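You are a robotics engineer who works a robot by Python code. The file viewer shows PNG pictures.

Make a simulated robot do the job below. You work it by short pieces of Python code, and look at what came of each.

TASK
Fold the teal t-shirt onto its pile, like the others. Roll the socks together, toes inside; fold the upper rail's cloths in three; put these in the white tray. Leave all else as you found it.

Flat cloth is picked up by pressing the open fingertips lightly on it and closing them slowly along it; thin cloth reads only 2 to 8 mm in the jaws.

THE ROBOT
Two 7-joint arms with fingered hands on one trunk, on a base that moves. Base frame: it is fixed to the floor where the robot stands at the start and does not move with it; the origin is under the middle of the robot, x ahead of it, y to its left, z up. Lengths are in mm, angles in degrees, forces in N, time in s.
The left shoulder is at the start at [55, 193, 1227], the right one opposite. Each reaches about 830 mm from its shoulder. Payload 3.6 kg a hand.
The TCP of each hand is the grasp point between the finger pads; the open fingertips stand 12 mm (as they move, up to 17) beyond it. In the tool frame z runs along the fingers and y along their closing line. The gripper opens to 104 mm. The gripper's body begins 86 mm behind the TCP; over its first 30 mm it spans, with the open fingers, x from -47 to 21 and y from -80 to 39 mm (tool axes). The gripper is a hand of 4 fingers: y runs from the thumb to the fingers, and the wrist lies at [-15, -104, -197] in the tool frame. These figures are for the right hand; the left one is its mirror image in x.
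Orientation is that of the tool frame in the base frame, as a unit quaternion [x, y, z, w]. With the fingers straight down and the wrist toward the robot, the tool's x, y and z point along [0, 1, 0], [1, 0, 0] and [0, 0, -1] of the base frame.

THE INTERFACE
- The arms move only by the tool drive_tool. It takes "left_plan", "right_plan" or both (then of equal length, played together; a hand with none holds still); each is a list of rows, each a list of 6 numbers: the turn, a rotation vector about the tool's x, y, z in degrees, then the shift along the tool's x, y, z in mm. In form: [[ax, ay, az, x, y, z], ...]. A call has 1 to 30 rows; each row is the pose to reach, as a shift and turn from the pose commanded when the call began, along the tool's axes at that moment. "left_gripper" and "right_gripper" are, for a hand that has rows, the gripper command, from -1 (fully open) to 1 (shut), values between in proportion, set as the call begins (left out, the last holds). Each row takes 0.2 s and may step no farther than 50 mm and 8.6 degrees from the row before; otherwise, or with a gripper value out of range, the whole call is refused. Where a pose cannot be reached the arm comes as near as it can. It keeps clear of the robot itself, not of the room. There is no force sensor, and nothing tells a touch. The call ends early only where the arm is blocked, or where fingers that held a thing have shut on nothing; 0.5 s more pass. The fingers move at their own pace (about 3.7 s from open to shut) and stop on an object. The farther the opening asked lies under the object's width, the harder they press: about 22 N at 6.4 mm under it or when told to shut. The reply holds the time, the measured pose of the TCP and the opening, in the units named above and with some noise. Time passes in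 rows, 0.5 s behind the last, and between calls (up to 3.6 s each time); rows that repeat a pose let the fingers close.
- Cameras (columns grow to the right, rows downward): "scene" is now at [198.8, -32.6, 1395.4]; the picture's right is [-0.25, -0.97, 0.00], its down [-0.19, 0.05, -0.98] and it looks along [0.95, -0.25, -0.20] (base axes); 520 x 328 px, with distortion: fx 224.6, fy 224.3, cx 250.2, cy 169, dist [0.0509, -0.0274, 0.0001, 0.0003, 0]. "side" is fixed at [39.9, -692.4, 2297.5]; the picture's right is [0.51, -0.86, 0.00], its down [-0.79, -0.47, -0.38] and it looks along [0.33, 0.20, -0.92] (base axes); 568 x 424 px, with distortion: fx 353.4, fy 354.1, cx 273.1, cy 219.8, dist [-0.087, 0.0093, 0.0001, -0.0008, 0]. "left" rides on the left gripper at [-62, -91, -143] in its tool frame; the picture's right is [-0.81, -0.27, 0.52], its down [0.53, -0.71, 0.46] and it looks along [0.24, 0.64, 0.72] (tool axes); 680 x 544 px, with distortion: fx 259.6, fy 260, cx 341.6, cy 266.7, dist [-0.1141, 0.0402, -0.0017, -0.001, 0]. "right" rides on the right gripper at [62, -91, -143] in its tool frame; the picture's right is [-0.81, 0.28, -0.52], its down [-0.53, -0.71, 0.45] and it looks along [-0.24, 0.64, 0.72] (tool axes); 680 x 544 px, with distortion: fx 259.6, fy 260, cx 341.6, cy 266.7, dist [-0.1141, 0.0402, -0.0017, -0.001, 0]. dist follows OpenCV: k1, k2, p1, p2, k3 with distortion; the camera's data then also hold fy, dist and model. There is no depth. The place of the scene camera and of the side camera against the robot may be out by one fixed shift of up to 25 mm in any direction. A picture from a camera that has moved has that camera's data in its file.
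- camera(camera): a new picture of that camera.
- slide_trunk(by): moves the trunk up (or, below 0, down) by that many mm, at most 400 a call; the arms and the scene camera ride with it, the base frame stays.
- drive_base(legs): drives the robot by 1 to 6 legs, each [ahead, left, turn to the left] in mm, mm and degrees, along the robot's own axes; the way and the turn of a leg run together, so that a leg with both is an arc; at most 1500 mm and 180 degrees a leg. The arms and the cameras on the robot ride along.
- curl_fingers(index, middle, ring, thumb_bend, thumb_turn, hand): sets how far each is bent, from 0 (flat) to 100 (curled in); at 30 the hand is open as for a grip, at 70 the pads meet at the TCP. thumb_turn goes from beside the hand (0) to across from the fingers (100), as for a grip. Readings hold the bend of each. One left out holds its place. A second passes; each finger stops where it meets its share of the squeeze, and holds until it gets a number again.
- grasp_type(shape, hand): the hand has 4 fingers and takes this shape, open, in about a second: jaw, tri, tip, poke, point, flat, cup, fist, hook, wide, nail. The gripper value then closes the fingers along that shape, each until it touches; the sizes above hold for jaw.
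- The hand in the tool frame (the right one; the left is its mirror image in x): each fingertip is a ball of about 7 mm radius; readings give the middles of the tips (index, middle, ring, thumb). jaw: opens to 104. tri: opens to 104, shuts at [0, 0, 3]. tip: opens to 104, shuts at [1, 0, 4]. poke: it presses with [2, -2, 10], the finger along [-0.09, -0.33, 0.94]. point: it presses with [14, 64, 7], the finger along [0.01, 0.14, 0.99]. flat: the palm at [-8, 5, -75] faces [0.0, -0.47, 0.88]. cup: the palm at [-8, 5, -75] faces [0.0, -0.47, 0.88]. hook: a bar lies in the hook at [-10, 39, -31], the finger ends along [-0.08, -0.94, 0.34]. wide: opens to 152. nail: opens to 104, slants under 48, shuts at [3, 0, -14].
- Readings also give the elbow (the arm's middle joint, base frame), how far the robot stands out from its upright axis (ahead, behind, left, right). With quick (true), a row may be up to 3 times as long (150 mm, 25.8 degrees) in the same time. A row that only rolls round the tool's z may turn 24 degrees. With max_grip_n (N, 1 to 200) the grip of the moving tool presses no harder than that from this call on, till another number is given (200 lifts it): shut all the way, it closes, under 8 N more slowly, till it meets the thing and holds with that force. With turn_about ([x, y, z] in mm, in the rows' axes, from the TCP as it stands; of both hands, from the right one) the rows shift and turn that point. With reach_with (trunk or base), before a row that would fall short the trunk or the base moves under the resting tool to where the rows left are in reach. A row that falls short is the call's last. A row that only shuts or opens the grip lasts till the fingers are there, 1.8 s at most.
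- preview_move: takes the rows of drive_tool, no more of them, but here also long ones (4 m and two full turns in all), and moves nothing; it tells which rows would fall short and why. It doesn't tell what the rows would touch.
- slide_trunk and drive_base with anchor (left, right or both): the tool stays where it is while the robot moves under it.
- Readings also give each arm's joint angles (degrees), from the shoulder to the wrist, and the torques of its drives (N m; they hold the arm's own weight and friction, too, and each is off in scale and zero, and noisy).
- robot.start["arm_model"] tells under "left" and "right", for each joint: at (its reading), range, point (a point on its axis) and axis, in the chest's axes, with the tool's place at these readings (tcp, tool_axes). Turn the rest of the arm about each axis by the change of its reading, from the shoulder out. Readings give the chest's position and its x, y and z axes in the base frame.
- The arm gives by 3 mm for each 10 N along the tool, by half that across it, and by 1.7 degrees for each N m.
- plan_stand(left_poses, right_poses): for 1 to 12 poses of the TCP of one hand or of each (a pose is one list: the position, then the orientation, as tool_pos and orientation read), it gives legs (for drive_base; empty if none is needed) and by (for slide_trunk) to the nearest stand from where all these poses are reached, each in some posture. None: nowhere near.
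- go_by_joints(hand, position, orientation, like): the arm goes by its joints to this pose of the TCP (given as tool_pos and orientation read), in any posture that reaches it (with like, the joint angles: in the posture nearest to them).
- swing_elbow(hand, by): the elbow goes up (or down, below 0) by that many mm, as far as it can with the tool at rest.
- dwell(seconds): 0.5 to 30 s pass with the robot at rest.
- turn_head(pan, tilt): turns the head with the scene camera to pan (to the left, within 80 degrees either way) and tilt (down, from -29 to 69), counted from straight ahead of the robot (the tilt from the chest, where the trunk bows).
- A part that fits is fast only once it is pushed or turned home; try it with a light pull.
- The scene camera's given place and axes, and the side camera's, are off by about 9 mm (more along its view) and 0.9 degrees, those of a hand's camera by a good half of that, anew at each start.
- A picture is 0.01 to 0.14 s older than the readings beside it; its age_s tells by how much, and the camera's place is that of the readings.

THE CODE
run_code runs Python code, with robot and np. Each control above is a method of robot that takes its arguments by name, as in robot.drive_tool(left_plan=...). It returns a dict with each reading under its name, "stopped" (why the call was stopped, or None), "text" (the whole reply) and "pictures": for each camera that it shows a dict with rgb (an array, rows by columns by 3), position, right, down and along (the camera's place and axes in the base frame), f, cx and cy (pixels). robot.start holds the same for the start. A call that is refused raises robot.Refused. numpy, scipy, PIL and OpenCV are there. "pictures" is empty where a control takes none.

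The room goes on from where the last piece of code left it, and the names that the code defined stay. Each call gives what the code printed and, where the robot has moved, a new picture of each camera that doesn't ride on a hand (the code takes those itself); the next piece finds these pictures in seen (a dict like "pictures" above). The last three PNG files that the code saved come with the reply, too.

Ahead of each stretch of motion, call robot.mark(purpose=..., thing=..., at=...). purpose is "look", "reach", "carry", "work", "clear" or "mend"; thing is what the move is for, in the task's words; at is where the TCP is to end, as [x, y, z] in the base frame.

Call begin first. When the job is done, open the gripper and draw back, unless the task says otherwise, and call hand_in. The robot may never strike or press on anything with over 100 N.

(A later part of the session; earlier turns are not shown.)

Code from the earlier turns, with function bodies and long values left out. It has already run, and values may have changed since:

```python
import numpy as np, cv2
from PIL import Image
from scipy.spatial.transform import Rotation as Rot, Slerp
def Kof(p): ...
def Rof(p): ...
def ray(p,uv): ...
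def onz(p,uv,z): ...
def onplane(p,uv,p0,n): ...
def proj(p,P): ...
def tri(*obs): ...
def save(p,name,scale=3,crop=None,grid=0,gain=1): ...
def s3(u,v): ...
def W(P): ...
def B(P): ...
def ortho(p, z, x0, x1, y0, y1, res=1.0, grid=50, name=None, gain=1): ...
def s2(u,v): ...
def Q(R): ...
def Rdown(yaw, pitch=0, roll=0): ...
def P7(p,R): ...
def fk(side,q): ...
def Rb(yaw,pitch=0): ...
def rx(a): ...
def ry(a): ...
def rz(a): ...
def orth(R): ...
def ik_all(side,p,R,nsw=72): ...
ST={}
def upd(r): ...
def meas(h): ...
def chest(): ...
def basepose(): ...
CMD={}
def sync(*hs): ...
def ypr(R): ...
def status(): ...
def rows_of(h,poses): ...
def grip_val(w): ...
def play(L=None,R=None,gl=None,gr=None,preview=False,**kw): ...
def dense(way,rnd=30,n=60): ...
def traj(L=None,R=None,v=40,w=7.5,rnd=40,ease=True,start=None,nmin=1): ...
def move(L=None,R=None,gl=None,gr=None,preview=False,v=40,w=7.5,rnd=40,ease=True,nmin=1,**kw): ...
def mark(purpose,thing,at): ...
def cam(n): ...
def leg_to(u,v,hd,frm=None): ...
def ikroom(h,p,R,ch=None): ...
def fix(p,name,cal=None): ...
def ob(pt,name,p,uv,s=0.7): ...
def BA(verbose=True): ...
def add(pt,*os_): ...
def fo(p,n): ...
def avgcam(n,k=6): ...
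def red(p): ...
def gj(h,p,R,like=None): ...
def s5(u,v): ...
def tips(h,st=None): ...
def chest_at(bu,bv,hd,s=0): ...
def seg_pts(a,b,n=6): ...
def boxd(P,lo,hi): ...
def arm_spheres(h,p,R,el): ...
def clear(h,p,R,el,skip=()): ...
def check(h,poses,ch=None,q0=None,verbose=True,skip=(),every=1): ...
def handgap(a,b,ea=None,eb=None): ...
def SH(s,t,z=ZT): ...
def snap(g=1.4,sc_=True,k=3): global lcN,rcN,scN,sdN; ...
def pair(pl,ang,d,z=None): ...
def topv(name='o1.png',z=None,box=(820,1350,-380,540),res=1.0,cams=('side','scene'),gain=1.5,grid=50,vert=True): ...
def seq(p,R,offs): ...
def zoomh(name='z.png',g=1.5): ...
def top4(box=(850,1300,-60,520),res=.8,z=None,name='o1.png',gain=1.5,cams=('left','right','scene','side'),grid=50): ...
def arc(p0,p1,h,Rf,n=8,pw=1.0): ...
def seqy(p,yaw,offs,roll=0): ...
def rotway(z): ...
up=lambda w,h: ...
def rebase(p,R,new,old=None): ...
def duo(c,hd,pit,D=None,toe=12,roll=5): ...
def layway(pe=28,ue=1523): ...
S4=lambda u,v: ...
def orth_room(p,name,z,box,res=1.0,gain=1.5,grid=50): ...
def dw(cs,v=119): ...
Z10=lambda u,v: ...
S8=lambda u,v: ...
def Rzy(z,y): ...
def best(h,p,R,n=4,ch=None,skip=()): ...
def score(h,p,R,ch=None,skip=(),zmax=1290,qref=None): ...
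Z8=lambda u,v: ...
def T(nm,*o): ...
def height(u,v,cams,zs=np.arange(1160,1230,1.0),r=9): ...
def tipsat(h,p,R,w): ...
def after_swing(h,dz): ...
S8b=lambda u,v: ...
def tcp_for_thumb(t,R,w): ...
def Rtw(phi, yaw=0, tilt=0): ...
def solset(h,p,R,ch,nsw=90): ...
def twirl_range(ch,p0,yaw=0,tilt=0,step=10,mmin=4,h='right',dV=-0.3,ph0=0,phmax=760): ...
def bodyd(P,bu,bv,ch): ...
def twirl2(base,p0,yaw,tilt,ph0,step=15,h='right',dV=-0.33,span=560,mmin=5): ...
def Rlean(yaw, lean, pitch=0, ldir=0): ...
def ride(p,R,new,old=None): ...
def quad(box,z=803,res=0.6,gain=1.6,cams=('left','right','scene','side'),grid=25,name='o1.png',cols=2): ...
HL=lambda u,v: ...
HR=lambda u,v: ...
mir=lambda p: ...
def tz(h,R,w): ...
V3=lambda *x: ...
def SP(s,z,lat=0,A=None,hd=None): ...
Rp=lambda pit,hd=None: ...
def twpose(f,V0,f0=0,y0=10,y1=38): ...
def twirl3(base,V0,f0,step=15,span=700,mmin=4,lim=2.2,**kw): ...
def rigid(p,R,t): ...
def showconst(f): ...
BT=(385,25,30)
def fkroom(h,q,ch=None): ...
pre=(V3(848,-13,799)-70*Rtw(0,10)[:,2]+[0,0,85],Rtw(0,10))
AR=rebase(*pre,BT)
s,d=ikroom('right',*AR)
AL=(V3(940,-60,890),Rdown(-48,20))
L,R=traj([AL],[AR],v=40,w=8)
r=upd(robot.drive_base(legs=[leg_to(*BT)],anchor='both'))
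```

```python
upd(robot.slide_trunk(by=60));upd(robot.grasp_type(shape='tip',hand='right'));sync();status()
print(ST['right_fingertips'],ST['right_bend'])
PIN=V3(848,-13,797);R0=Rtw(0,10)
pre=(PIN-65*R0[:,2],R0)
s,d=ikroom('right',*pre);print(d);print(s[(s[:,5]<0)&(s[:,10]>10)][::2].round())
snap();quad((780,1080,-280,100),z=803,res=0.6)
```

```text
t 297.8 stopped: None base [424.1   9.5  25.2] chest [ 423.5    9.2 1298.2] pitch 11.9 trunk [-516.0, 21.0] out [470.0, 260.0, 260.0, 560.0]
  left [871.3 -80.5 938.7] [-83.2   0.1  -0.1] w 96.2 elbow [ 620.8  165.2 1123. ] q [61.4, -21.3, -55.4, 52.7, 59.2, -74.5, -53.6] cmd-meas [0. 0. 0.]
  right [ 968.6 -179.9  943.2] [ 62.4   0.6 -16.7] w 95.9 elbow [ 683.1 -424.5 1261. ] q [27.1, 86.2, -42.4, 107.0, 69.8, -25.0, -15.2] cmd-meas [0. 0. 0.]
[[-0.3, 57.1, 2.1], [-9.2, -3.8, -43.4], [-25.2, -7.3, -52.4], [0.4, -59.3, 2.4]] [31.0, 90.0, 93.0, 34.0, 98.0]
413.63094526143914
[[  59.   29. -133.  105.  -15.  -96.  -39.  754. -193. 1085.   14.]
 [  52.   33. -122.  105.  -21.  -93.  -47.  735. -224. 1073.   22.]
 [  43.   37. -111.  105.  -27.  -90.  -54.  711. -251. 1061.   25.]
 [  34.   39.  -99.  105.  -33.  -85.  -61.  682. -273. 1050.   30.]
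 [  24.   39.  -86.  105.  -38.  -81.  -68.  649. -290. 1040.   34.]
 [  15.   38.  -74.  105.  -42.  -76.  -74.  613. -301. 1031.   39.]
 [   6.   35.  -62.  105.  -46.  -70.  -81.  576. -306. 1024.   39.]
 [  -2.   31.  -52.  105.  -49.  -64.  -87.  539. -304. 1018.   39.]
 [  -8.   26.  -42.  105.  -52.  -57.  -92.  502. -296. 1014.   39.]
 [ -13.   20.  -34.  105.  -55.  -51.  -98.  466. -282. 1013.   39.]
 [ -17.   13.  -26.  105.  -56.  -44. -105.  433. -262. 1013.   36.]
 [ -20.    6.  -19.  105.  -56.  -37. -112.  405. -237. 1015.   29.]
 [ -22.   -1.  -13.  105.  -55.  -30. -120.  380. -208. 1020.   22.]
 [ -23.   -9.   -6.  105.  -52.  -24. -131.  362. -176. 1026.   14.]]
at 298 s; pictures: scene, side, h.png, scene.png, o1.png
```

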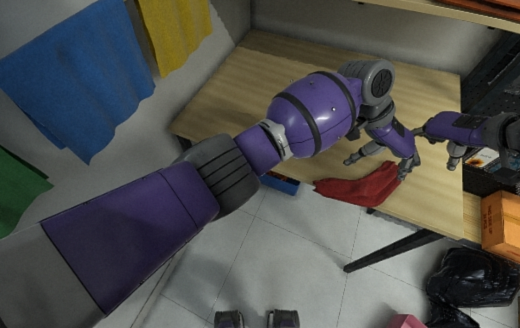

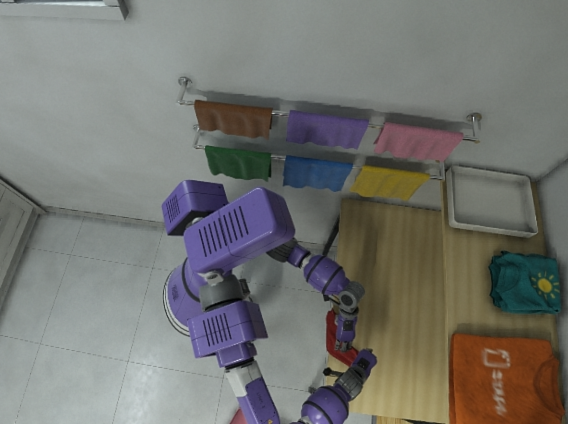

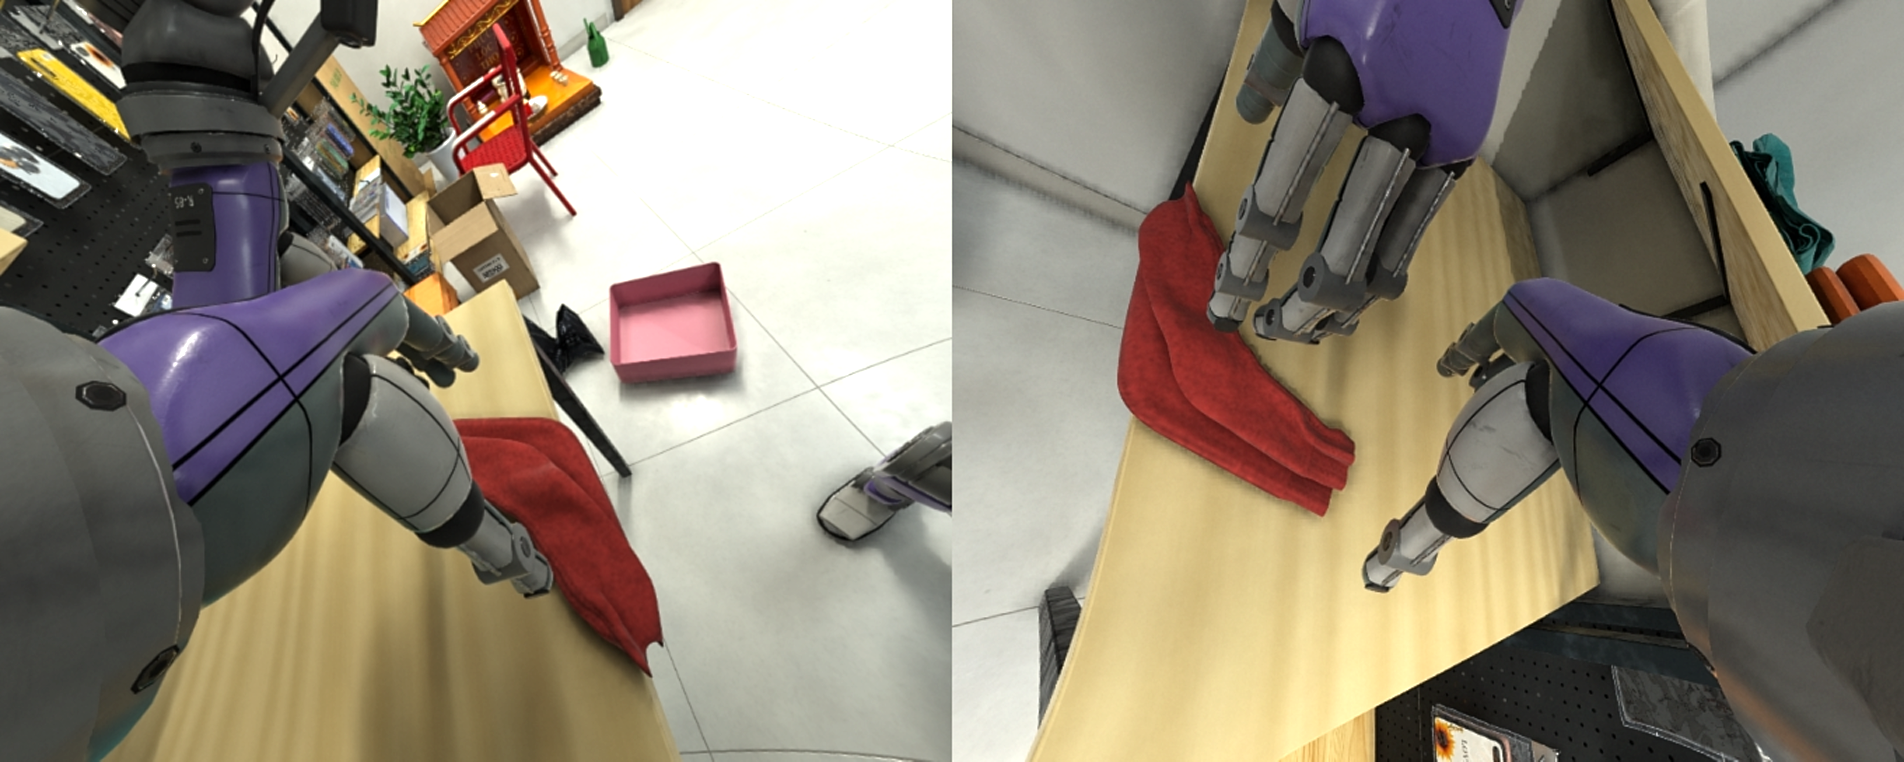

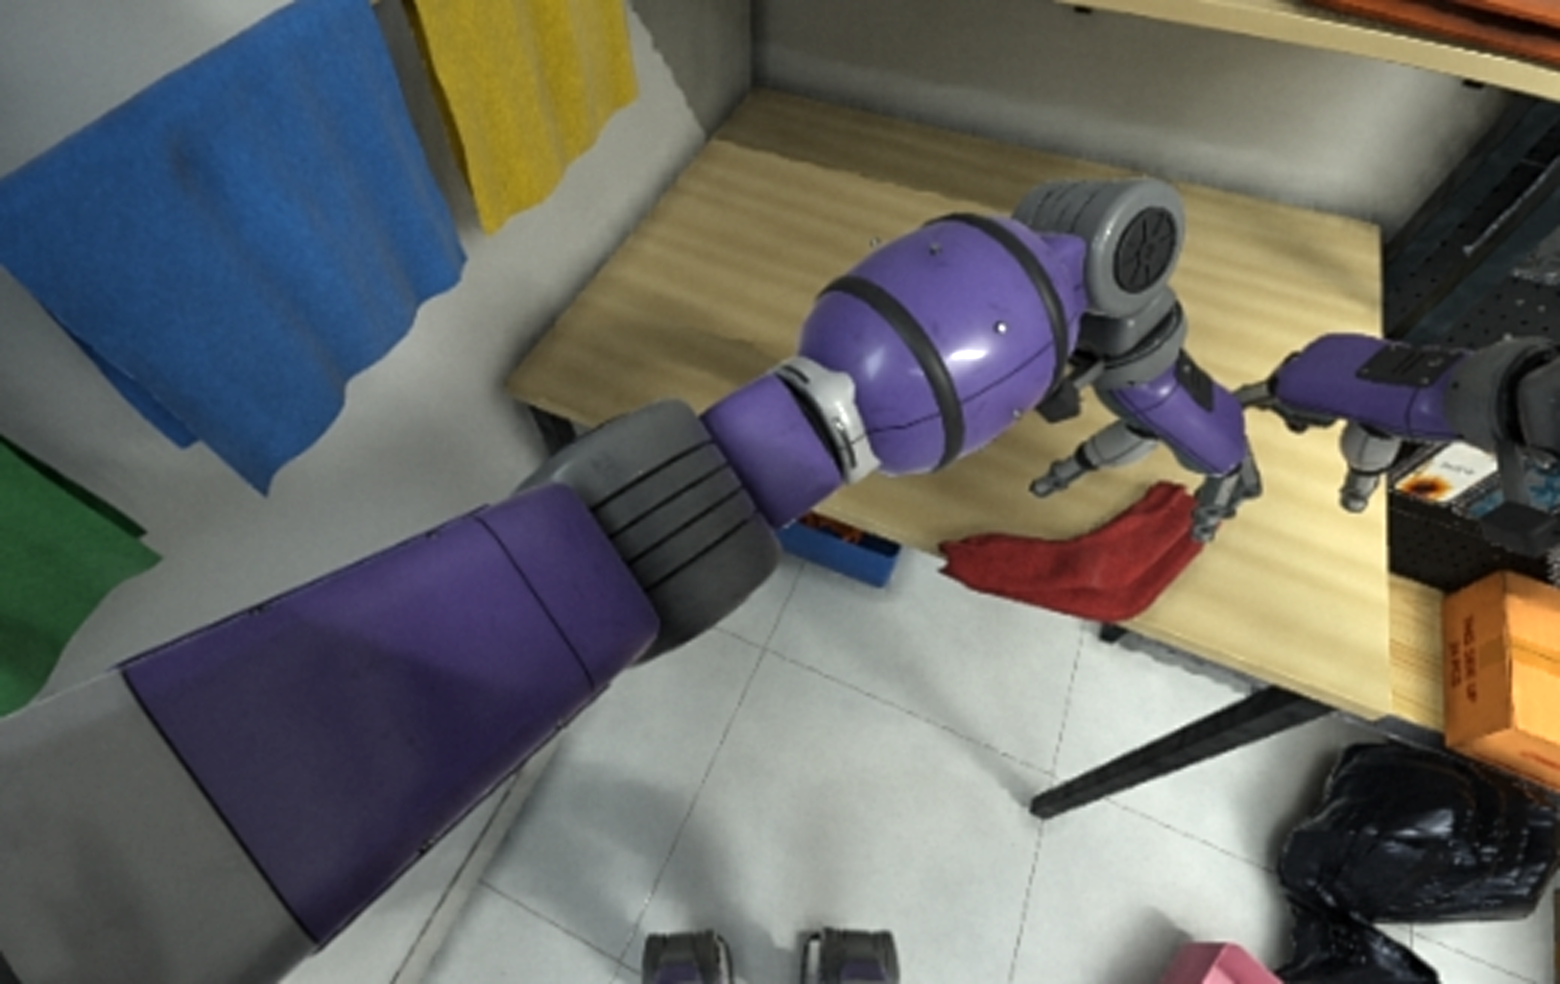

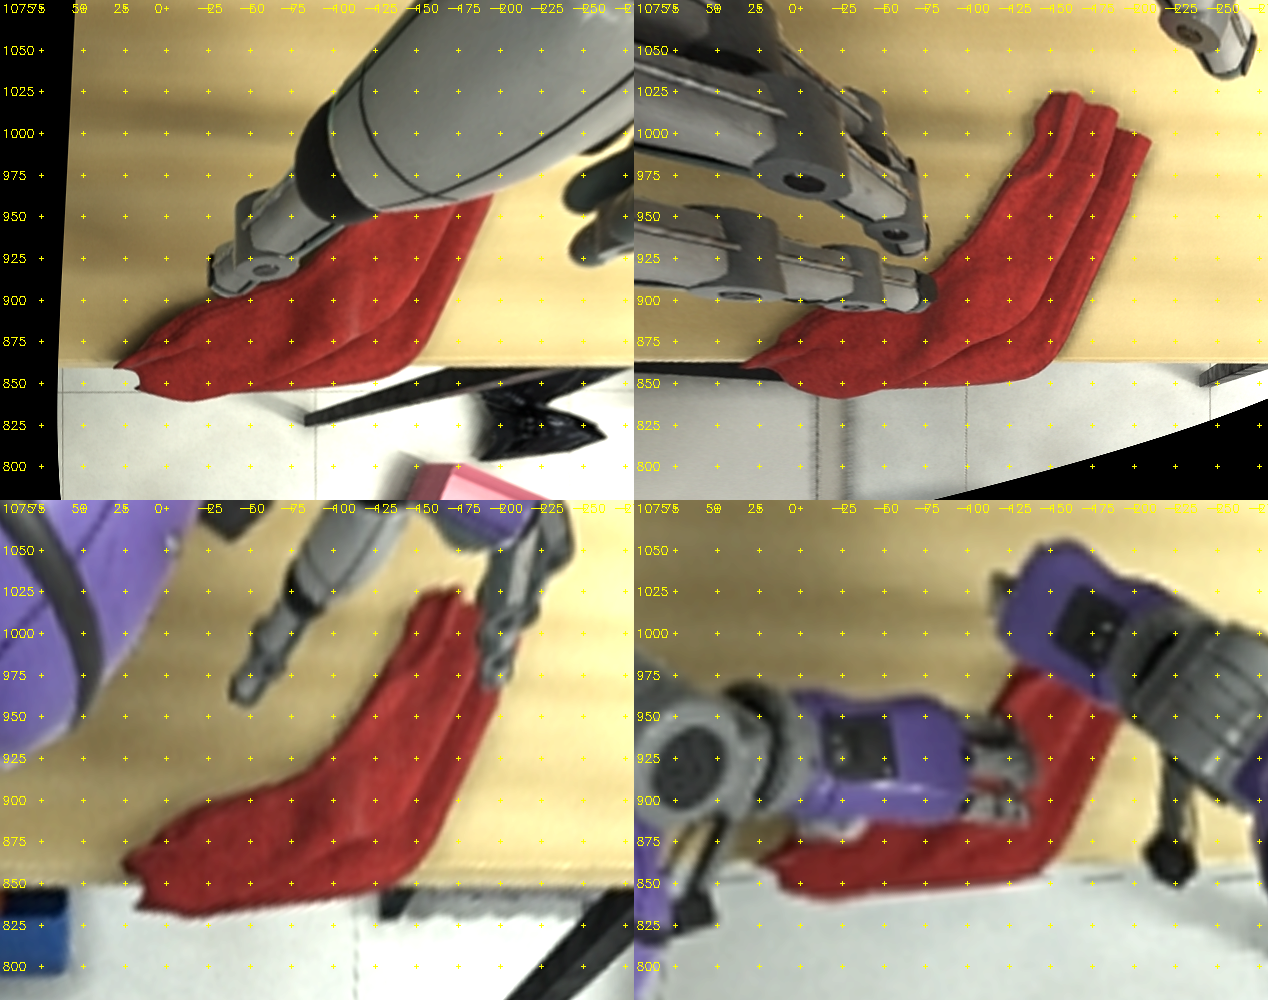

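```python
def chest_at(bu,bv,hd,s=0):
    f=np.interp(s,[-400,0,60,80],[138,37,0,-12]);pit=np.interp(s,[-400,0,60,80],[47,22.5,11.9,8.4]);Rz=rz(np.radians(hd))
    return np.array([bu,bv,0])+Rz@np.array([f,0,np.interp(s,[-400,0,60,80],[830,1234.8,1298.2,1318])]),Rz@ry(np.radians(pit))
rr=twirl3((424.1,9.5,25.2,60),12,0); rr=sorted(rr,key=lambda x:(-x[0],x[2]))
print([(x[0],round(x[2]),x[1][0][[4,5,6]].round().tolist()) for x in rr[:8]]);print(rr[0][1].round()[::2])
PL=(V3(815,115,905),Rdown(-55,12))
mid=(V3(830,-170,905),Slerp([0,1],Rot.from_matrix([CMD['right'][1],R0]))(0.55).as_matrix())
L,R=traj([((CMD['left'][0]+PL[0])/2+[0,0,10],Rdown(-67,7)),PL],[mid,pre],v=40,w=8,rnd=120)
print(len(L));check('left',L,every=3);check('right',R,every=2)
print([round(handgap(a,b)) for a,b in zip(L,R)])
play(L,R,preview=True)
```

```text
[(495, 29, [-41.0, -61.0, -90.0]), (495, 29, [-43.0, -57.0, -95.0]), (495, 29, [-44.0, -52.0, -101.0]), (495, 29, [-45.0, -48.0, -107.0]), (495, 29, [-46.0, -43.0, -113.0]), (180, 19, [-5.0, -87.0, -31.0]), (180, 19, [-9.0, -86.0, -37.0]), (180, 20, [-14.0, -85.0, -44.0])]
[[   7.   32.  -51.  100.  -41.  -61.  -90.  580. -289. 1016.   44.]
 [  -3.   37.  -39.  104.  -47.  -35.  -62.  557. -332. 1037.   40.]
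 [ -17.   16.   -5.   98.  -53.   11.  -53.  451. -280. 1016.   39.]
 [ -14.    9.    4.   85.  -34.   40.  -52.  449. -249. 1004.   32.]
 [  -7.    5.    9.   68.  -23.   64.  -39.  471. -217.  991.   28.]
 [   2.    1.   13.   49.  -14.   84.  -22.  505. -177.  982.   24.]
 [   9.   -2.   12.   35.    2.   95.   -3.  534. -148.  981.   20.]
 [   8.    0.   -8.   39.   36.   95.   12.  530. -149.  981.   20.]
 [   5.    6.  -28.   55.   70.   91.   21.  521. -181.  982.   24.]
 [   0.   14.  -35.   75.   92.   86.   32.  515. -224.  988.   29.]
 [  -8.   21.  -31.   94.  109.   71.   43.  497. -276. 1006.   44.]
 [ -15.   31.  -26.  108.  128.   53.   57.  497. -335. 1038.   36.]
 [ -21.   43.  -20.  111.  144.   30.   76.  518. -386. 1081.   20.]
 [ -24.   47.  -11.  104.  137.   -3.  110.  525. -404. 1102.   27.]
 [ -19.   44.   -7.   89.  151.  -38.  117.  532. -391. 1086.   13.]
 [  -9.   38.   -6.   68.  155.  -69.  135.  549. -353. 1051.    9.]
 [   1.   27.    2.   47.  153.  -92.  157.  563. -293. 1015.   11.]]
18
l 0 [870. -75. 938.] [-82.   0.  -0.] d 559 q [ 68. -16. -70.  55.  74. -66. -49.] el [ 632.  196. 1140.] m 7 clr 176 table 4
l 3 [861. -44. 936.] [-77.   3.   0.] d 532 q [ 68.  -6. -73.  67.  75. -62. -41.] el [ 620.  246. 1128.] m 17 clr 142 low 5
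l 6 [852. -13. 934.] [-72.   5.   0.] d 507 q [ 67.   2. -75.  77.  76. -57. -34.] el [ 603.  289. 1123.] m 25 clr 99 low 5
l 9 [843.  19. 929.] [-67.   7.   0.] d 485 q [ 67.  10. -77.  84.  75. -51. -29.] el [ 583.  327. 1120.] m 33 clr 61 low 5
l 12 [832.  58. 921.] [-62.   9.   0.] d 465 q [ 66.  18. -79.  90.  75. -46. -26.] el [ 556.  363. 1121.] m 41 clr 25 low 5
l 15 [821.  96. 910.] [-57.  11.   0.] d 451 q [ 65.  26. -80.  94.  75. -40. -25.] el [ 527.  393. 1122.] m 49 clr -5 low 5
r 0 [ 961. -179.  941.] [ 65.  -1. -19.] d 395 q [ 23.  86. -39. 109.  65. -26. -14.] el [ 682. -425. 1262.] m 35 clr 179 table 4
r 2 [ 932. -177.  933.] [ 74.  -9. -28.] d 359 q [ -5.  85. -13. 118.  46. -33. -12.] el [ 670. -430. 1252.] m 26 clr 166 table 4
r 4 [ 902. -175.  925.] [ 82. -18. -36.] d 326 q [-12.  82. -10. 126.  30. -41. -14.] el [ 660. -433. 1239.] m 18 clr 150 table 4
r 6 [ 874. -170.  915.] [ 89. -29. -43.] d 299 q [ -8.  79. -20. 132.  16. -50. -20.] el [ 655. -432. 1221.] m 12 clr 133 table 4
r 8 [ 850. -160.  903.] [ 95. -40. -50.] d 287 q [ -6.  71. -28. 135.   3. -59. -32.] el [ 638. -425. 1179.] m 9 clr 119 table 4
r 10 [ 829. -140.  884.] [101. -51. -55.] d 292 q [ -9.  59. -31. 133. -10. -65. -51.] el [ 599. -408. 1122.] m 11 clr 110 table 4
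r 12 [ 811. -109.  860.] [107. -63. -61.] d 317 q [ -2.  52. -46. 128. -24. -69. -59.] el [ 596. -382. 1088.] m 16 clr 104 table 4
r 14 [799. -72. 832.] [112. -75. -66.] d 357 q [  3.  45. -56. 119. -35. -71. -69.] el [ 590. -348. 1055.] m 25 clr 104 table 4
r 16 [787. -34. 804.] [117. -87. -71.] d 402 q [  5.  37. -61. 108. -44. -70. -78.] el [ 579. -314. 1029.] m 36 clr 113 table 4
[41, 35, 32, 34, 40, 48, 56, 66, 77, 88, 100, 111, 117, 122, 127, 133, 140, 144]
every row is in reach
left fingertips at the last pose, as now bent (base frame): [[386.0, -752.0, 912.0], [400.0, -762.0, 913.0], [414.0, -770.0, 917.0], [451.0, -660.0, 891.0]]
right fingertips at the last pose, as now bent (base frame): [[282.0, -737.0, 739.0], [263.0, -689.0, 799.0], [272.0, -674.0, 803.0], [282.0, -735.0, 856.0]]
at 298 s; pictures: scene, side
```

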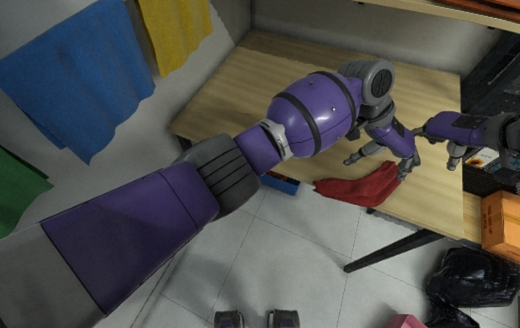

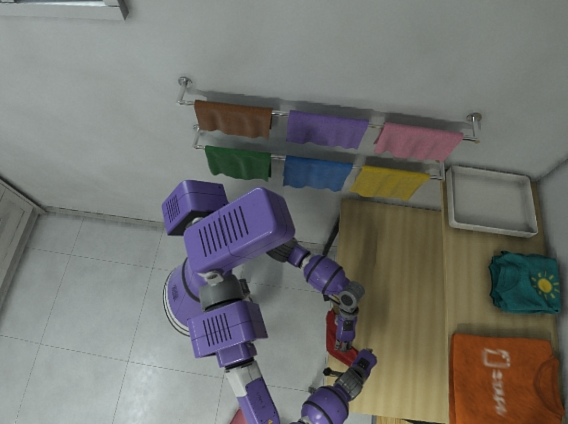

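```python
PL=(V3(925,35,925),Rdown(-62,5))
L,R=traj([((CMD['left'][0]+PL[0])/2+[0,0,5],Rdown(-72,2)),PL],[mid,pre],v=40,w=8,rnd=120)
w,els=check('left',L,every=4);print(w)
print([round(handgap(a,b)) for a,b in zip(L,R)])
if w[1]>60:
    mark('reach','socks',PIN)
    play(L,R,gr=grip_val(50));status();snap()
    print(ST['right_fingertips'])
    quad((780,1080,-280,100),z=803,res=0.6)
```

```text
l 0 [873. -77. 939.] [-83.   0.  -0.] d 563 q [ 68. -17. -69.  53.  74. -67. -50.] el [ 634.  190. 1143.] m 6 clr 177 table 4
l 4 [884. -53. 938.] [-78.   1.  -0.] d 558 q [ 76. -11. -82.  56.  88. -57. -45.] el [ 644.  225. 1167.] m 12 clr 163 low 5
l 8 [896. -28. 936.] [-73.   2.   0.] d 555 q [ 77.  -8. -83.  57.  89. -54. -43.] el [ 641.  245. 1168.] m 15 clr 143 low 5
l 12 [909.   1. 932.] [-68.   3.   0.] d 553 q [ 78.  -4. -85.  58.  91. -50. -41.] el [ 637.  265. 1170.] m 19 clr 123 low 5
l 16 [923.  31. 926.] [-63.   5.   0.] d 554 q [ 78.  -1. -86.  58.  94. -46. -41.] el [ 633.  283. 1170.] m 22 clr 105 low 5
[np.float64(5.767145875793574), np.float64(103.49948238372735)]
[37, 23, 15, 14, 22, 33, 46, 61, 73, 84, 97, 110, 122, 134, 147, 161, 176, 183]
t 302.9 stopped: None base [424.1   9.5  25.2] chest [ 423.5    9.1 1298.2] pitch 11.9 trunk [-516.0, 21.0] out [530.0, 260.0, 260.0, 430.0]
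  left [925.   34.8 924.8] [-62.3   4.9  -0.1] w 96.2 elbow [ 625.4  277.1 1152. ] q [73.5, -1.4, -77.1, 57.1, 85.3, -50.6, -41.2] cmd-meas [0.  0.2 0.2]
  right [785.6 -24.9 795.6] [ -6.4 -89.4 163.7] w 49.3 elbow [ 631.8 -295.7 1035. ] q [19.6, 38.5, -80.4, 103.8, -40.5, -78.1, -70.6] cmd-meas [-1.7  0.6  1.4]
[[0.5, 32.2, 3.9], [-9.7, -4.1, -46.8], [-25.1, -7.4, -55.4], [0.0, -32.6, 3.0]]
at 303 s; pictures: scene, side, h.png, scene.png, o1.png
```

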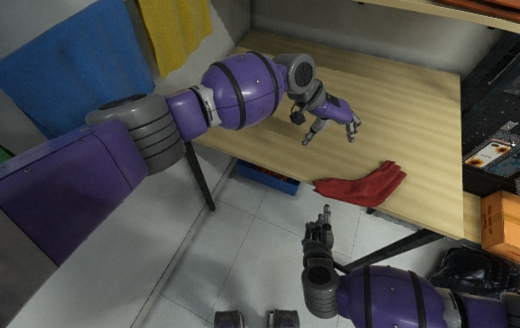

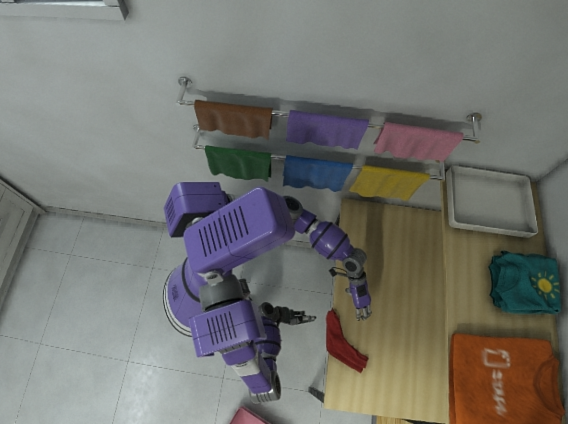

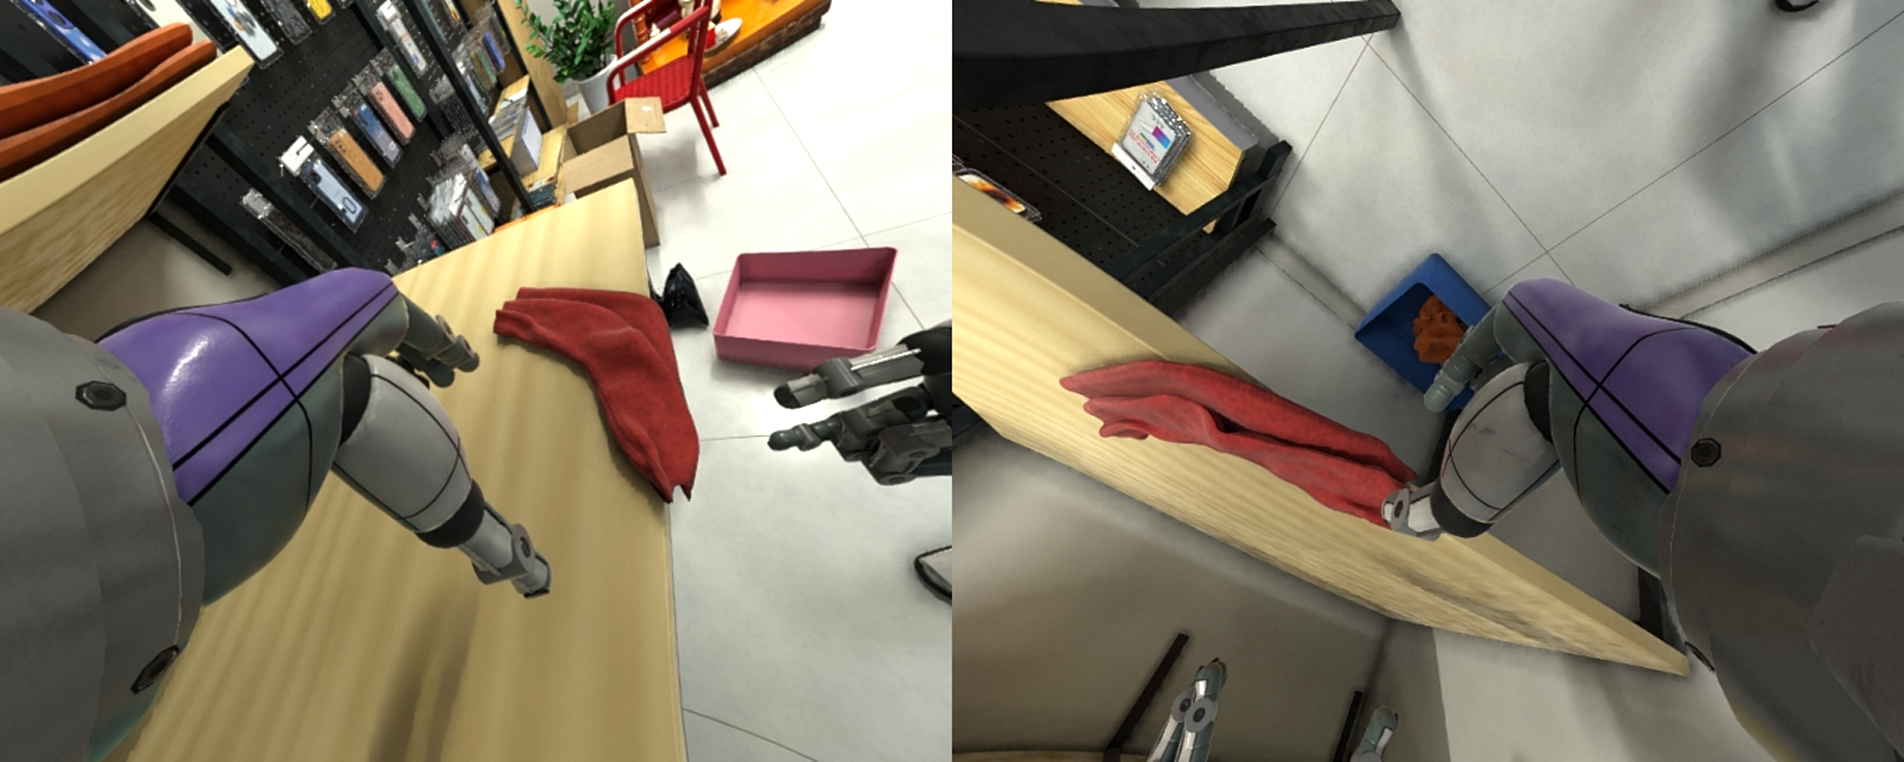

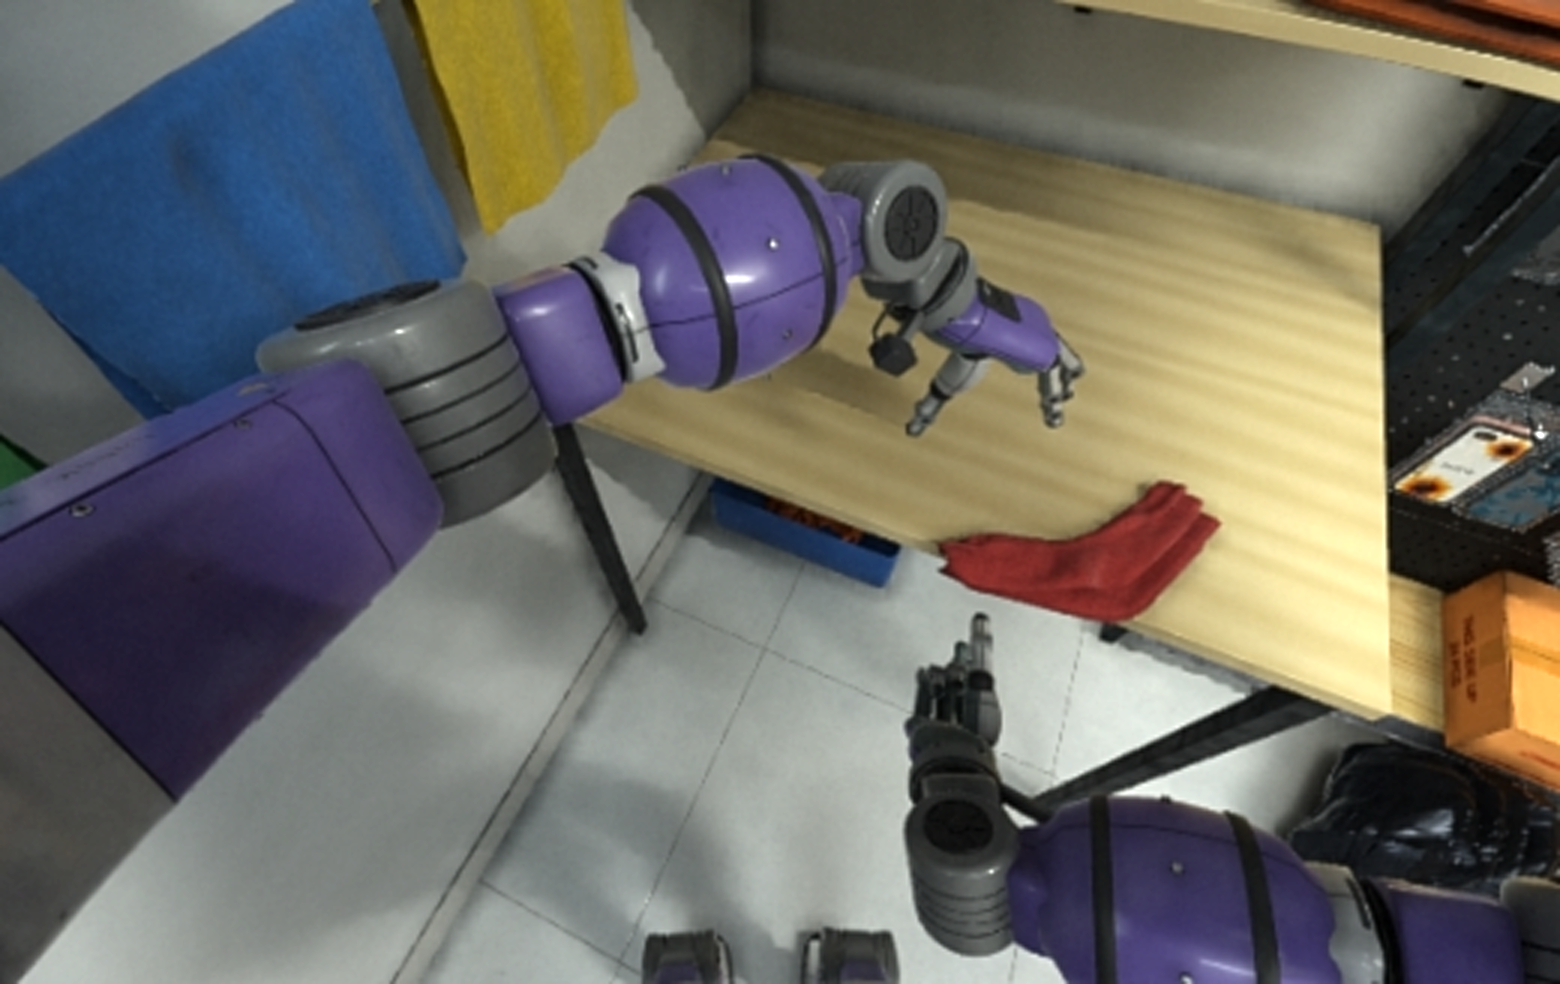

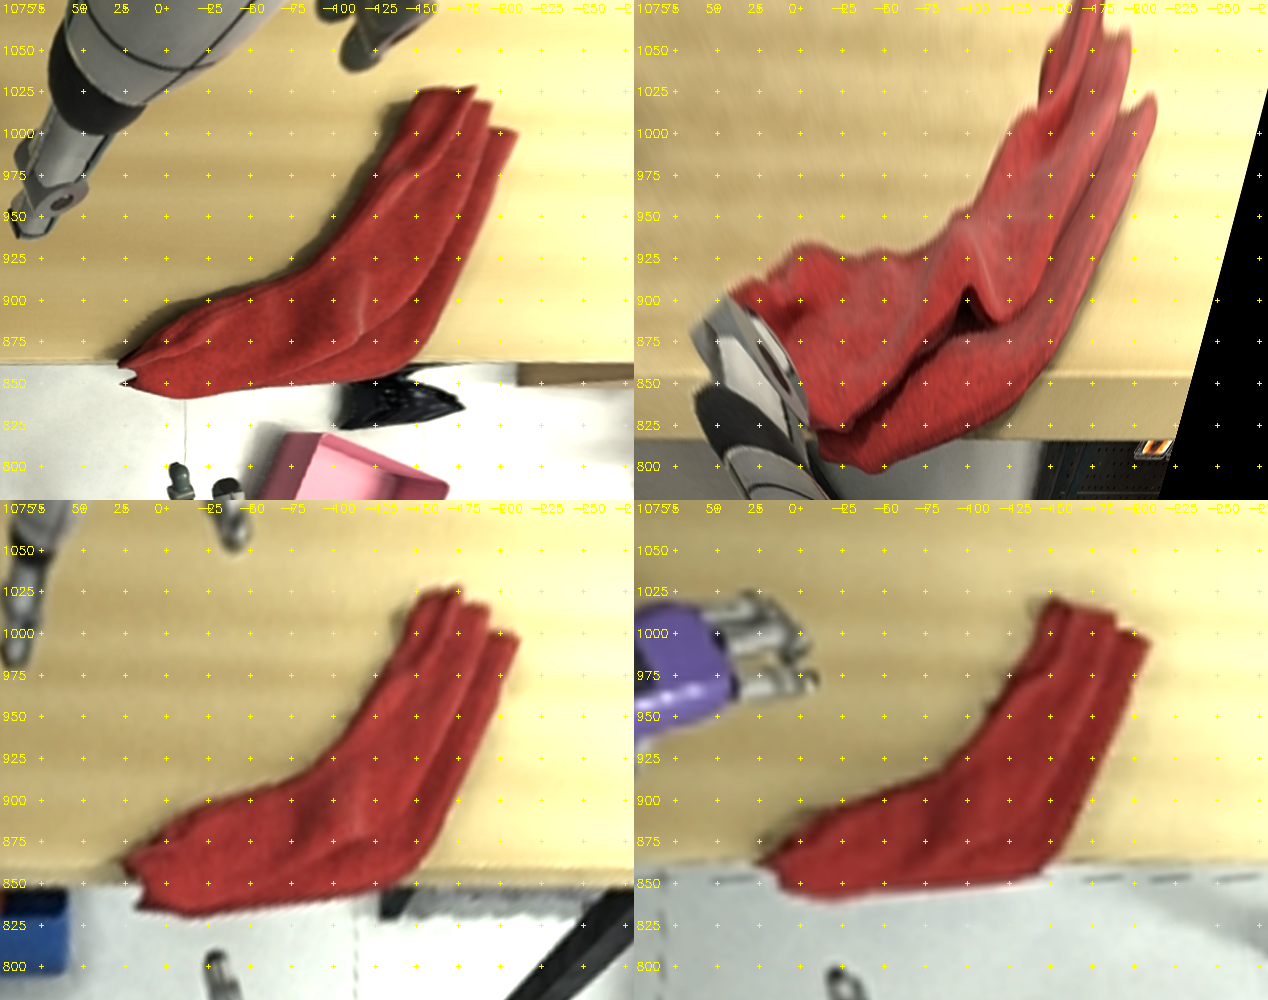

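```python
PIN=V3(848.5,-6,800.5)
def tw(f):
    V=np.interp(f,[0,90,180,270,360,490],[-6,-16,-30,-50,-76,-104])
    z=np.interp(f,[0,45,90,180,270,360,490],[800.5,812,819,824,826,829,832])
    U=np.interp(f,[0,270,490],[848.5,849,846]);yaw=np.interp(f,[0,270,490],[10,13,36])
    return V3(U,V,z),Rtw(f,yaw)
TW=[tw(f) for f in np.arange(17.5,491,17.5)]
play(None,[(PIN,R0)]+TW,preview=True)
```

```text
right hand would fall short: row 12, 13, 14, 15, 16, 17, 18, 19, 20, 21, 22, 23, 24, 25, 26, 27, 28, 29 (row 12: joint 6, 7 at its end (1 is at the shoulder); short by 2.0 mm and 12.0 degrees; another posture of the arm reaches the last pose; with reach_with the robot looks for a place from which the rows are in reach)
right fingertips at the last pose, as now bent (base frame): [[247.0, -803.0, 852.0], [186.0, -805.0, 836.0], [173.0, -811.0, 846.0], [220.0, -845.0, 810.0]]
at 303 s; pictures: scene, side
```

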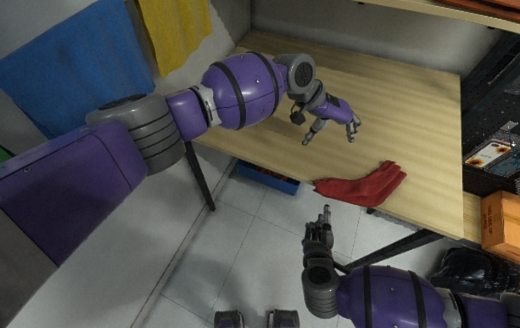

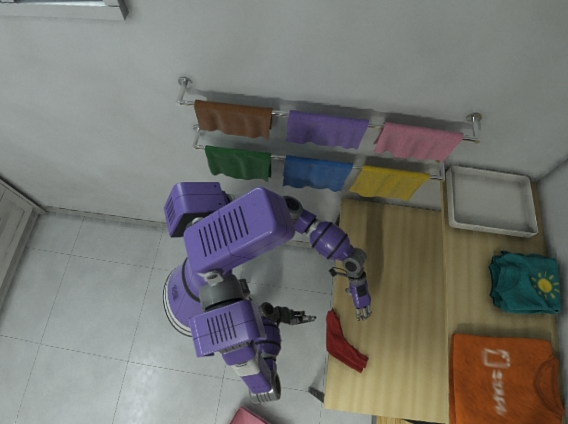

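```python
ch=chest()
for f in list(range(0,91,10))+list(range(350,451,10)):
    s,d=ikroom('right',*tw(f))
    c,Rc=ch; s2_,d=ik_all('right',Rc.T@(tw(f)[0]-c),Rc.T@tw(f)[1],nsw=720); s2_[:,7:10]=s2_[:,7:10]@Rc.T+c
    j=np.abs(s2_[:,5]).argmin(); print(f,round(d),s2_[j].round())
print(W(ST['right_elbow']))
```

```text
0 430 [ -12.  -23.    9.  100.  158.   20.    6.  393.  -90. 1017.    0.]
10 423 [ -12.  -21.   11.  102.    2.  -21.  172.  391.  -99. 1016.    0.]
20 419 [ -14.   -7.    1.  103.   -0.  -21. -162.  406. -171. 1004.   10.]
30 419 [ -15.    5.   -6.  103.   -0.  -18. -142.  429. -226. 1003.   28.]
40 422 [ -15.   13.  -10.  102.   -0.  -11. -125.  451. -263. 1008.   36.]
50 430 [ -14.   18.  -13.  100.   -0.   -3. -112.  467. -286. 1014.   41.]
60 441 [ -14.   22.  -14.   97.    1.    5. -103.  478. -298. 1018.   45.]
70 454 [ -13.   23.  -15.   94.    1.   15.  -93.  486. -302. 1019.   46.]
80 469 [ -12.   23.  -15.   89.    0.   24.  -84.  490. -300. 1017.   46.]
90 484 [ -10.   22.  -15.   84.   -0.   34.  -76.  493. -292. 1013.   45.]
350 390 [ -19.   -9.   10.  111.    0.  -25.  165.  383. -176. 1015.    7.]
360 386 [ -21.    8.    2.  112.   -0.  -26. -170.  411. -258. 1019.    2.]
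370 388 [ -22.   23.   -5.  111.    0.  -22. -149.  450. -321. 1037.   23.]
380 394 [ -21.   34.  -11.  110.    0.  -15. -130.  488. -361. 1059.   34.]
390 404 [ -20.   41.  -14.  107.    1.   -6. -117.  515. -382. 1077.   37.]
400 418 [ -19.   46.  -17.  104.    1.    4. -104.  534. -393. 1089.   40.]
410 434 [ -17.   49.  -19.   99.    0.   14.  -94.  547. -397. 1094.   45.]
420 453 [ -15.   49.  -20.   94.   -1.   25.  -85.  555. -396. 1093.   50.]
430 472 [ -13.   49.  -23.   88.    0.   36.  -77.  563. -391. 1090.   53.]
440 492 [ -10.   48.  -24.   82.    0.   46.  -69.  567. -383. 1081.   56.]
450 512 [  -7.   46.  -25.   75.    0.   56.  -61.  571. -371. 1070.   59.]
[ 631.8 -295.7 1035. ]
at 303 s; pictures: none, as the robot has not moved
```

```python
upd(robot.swing_elbow(hand='right',by=-20));status()
play(None,[(PIN,R0)]+TW,preview=True)
```

```text
t 304.2 stopped: None base [424.1   9.5  25.2] chest [ 423.9    9.3 1297.8] pitch 12.0 trunk [-516.0, 21.0] out [530.0, 260.0, 260.0, 420.0]
  left [925.1  34.8 924.8] [-62.3   4.9  -0.1] w 96.2 elbow [ 625.4  277.1 1151. ] q [73.6, -1.4, -77.1, 57.3, 85.2, -50.6, -41.0] cmd-meas [-0.1  0.2  0.2]
  right [785.9 -24.7 796.2] [-17.7 -89.6 152.4] w 49.3 elbow [ 556.3 -305.3 1020. ] q [1.7, 32.8, -56.2, 104.1, -48.5, -66.4, -83.5] cmd-meas [-2.   0.4  0.8]
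right hand would fall short: row 12, 13, 14, 15, 16, 17, 18, 19, 20, 21, 22, 23, 24, 25, 26, 27, 28, 29 (row 12: joint 6, 7 at its end (1 is at the shoulder); short by 2.0 mm and 12.0 degrees; another posture of the arm reaches the last pose; with reach_with the robot looks for a place from which the rows are in reach)
right fingertips at the last pose, as now bent (base frame): [[247.0, -803.0, 852.0], [186.0, -805.0, 836.0], [173.0, -811.0, 846.0], [220.0, -845.0, 810.0]]
at 304 s; pictures: scene, side
```

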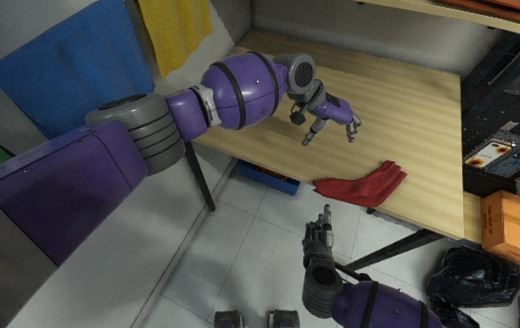

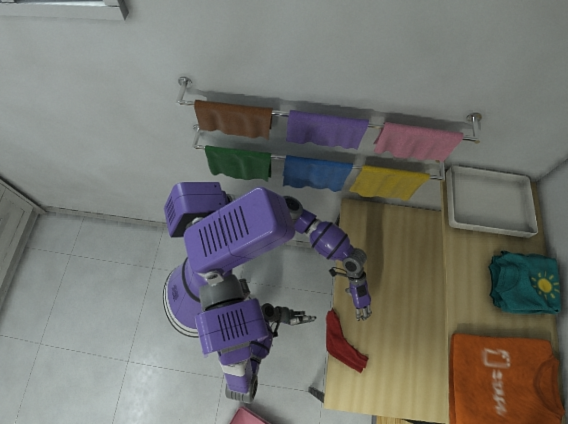

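```python
mark('reach','socks',PIN)
a=PIN+[0,0,-5]
move(None,[(a-22*R0[:,2],R0),(a,R0)],v=[22,10],rnd=10)
status();snap();Image.open('h.png').save('h0.png')
print([W(np.array(ST['right_tool_pos'])+Rot.from_quat(ST['right_orientation']).apply(t)) for t in ST['right_fingertips']])
save(lcN,'z.png',scale=5,crop=(400,240,600,400),gain=1.3)
```

```text
t 305.8 stopped: None base [424.1   9.5  25.2] chest [ 423.7    9.2 1297.9] pitch 12.0 trunk [-516.0, 21.0] out [530.0, 260.0, 260.0, 410.0]
  left [925.   34.8 924.9] [-62.3   4.9  -0.1] w 96.2 elbow [ 625.4  277.1 1151. ] q [73.6, -1.4, -77.1, 57.3, 85.3, -50.6, -41.0] cmd-meas [0.  0.2 0.1]
  right [850.1  -6.8 794.4] [  4.9 -89.6 175. ] w 49.3 elbow [ 588.4 -283.  1015. ] q [9.6, 31.3, -53.6, 98.3, -40.9, -61.8, -87.4] cmd-meas [-1.6  0.8  1.1]
[array([854.3,  -6.6, 762.2]), array([802.3,  -5.3, 798.2]), array([791.2,   8.4, 801.4]), array([852.9,  -6.3, 827. ])]
at 306 s; pictures: scene, side, scene.png, h0.png, z.png
```

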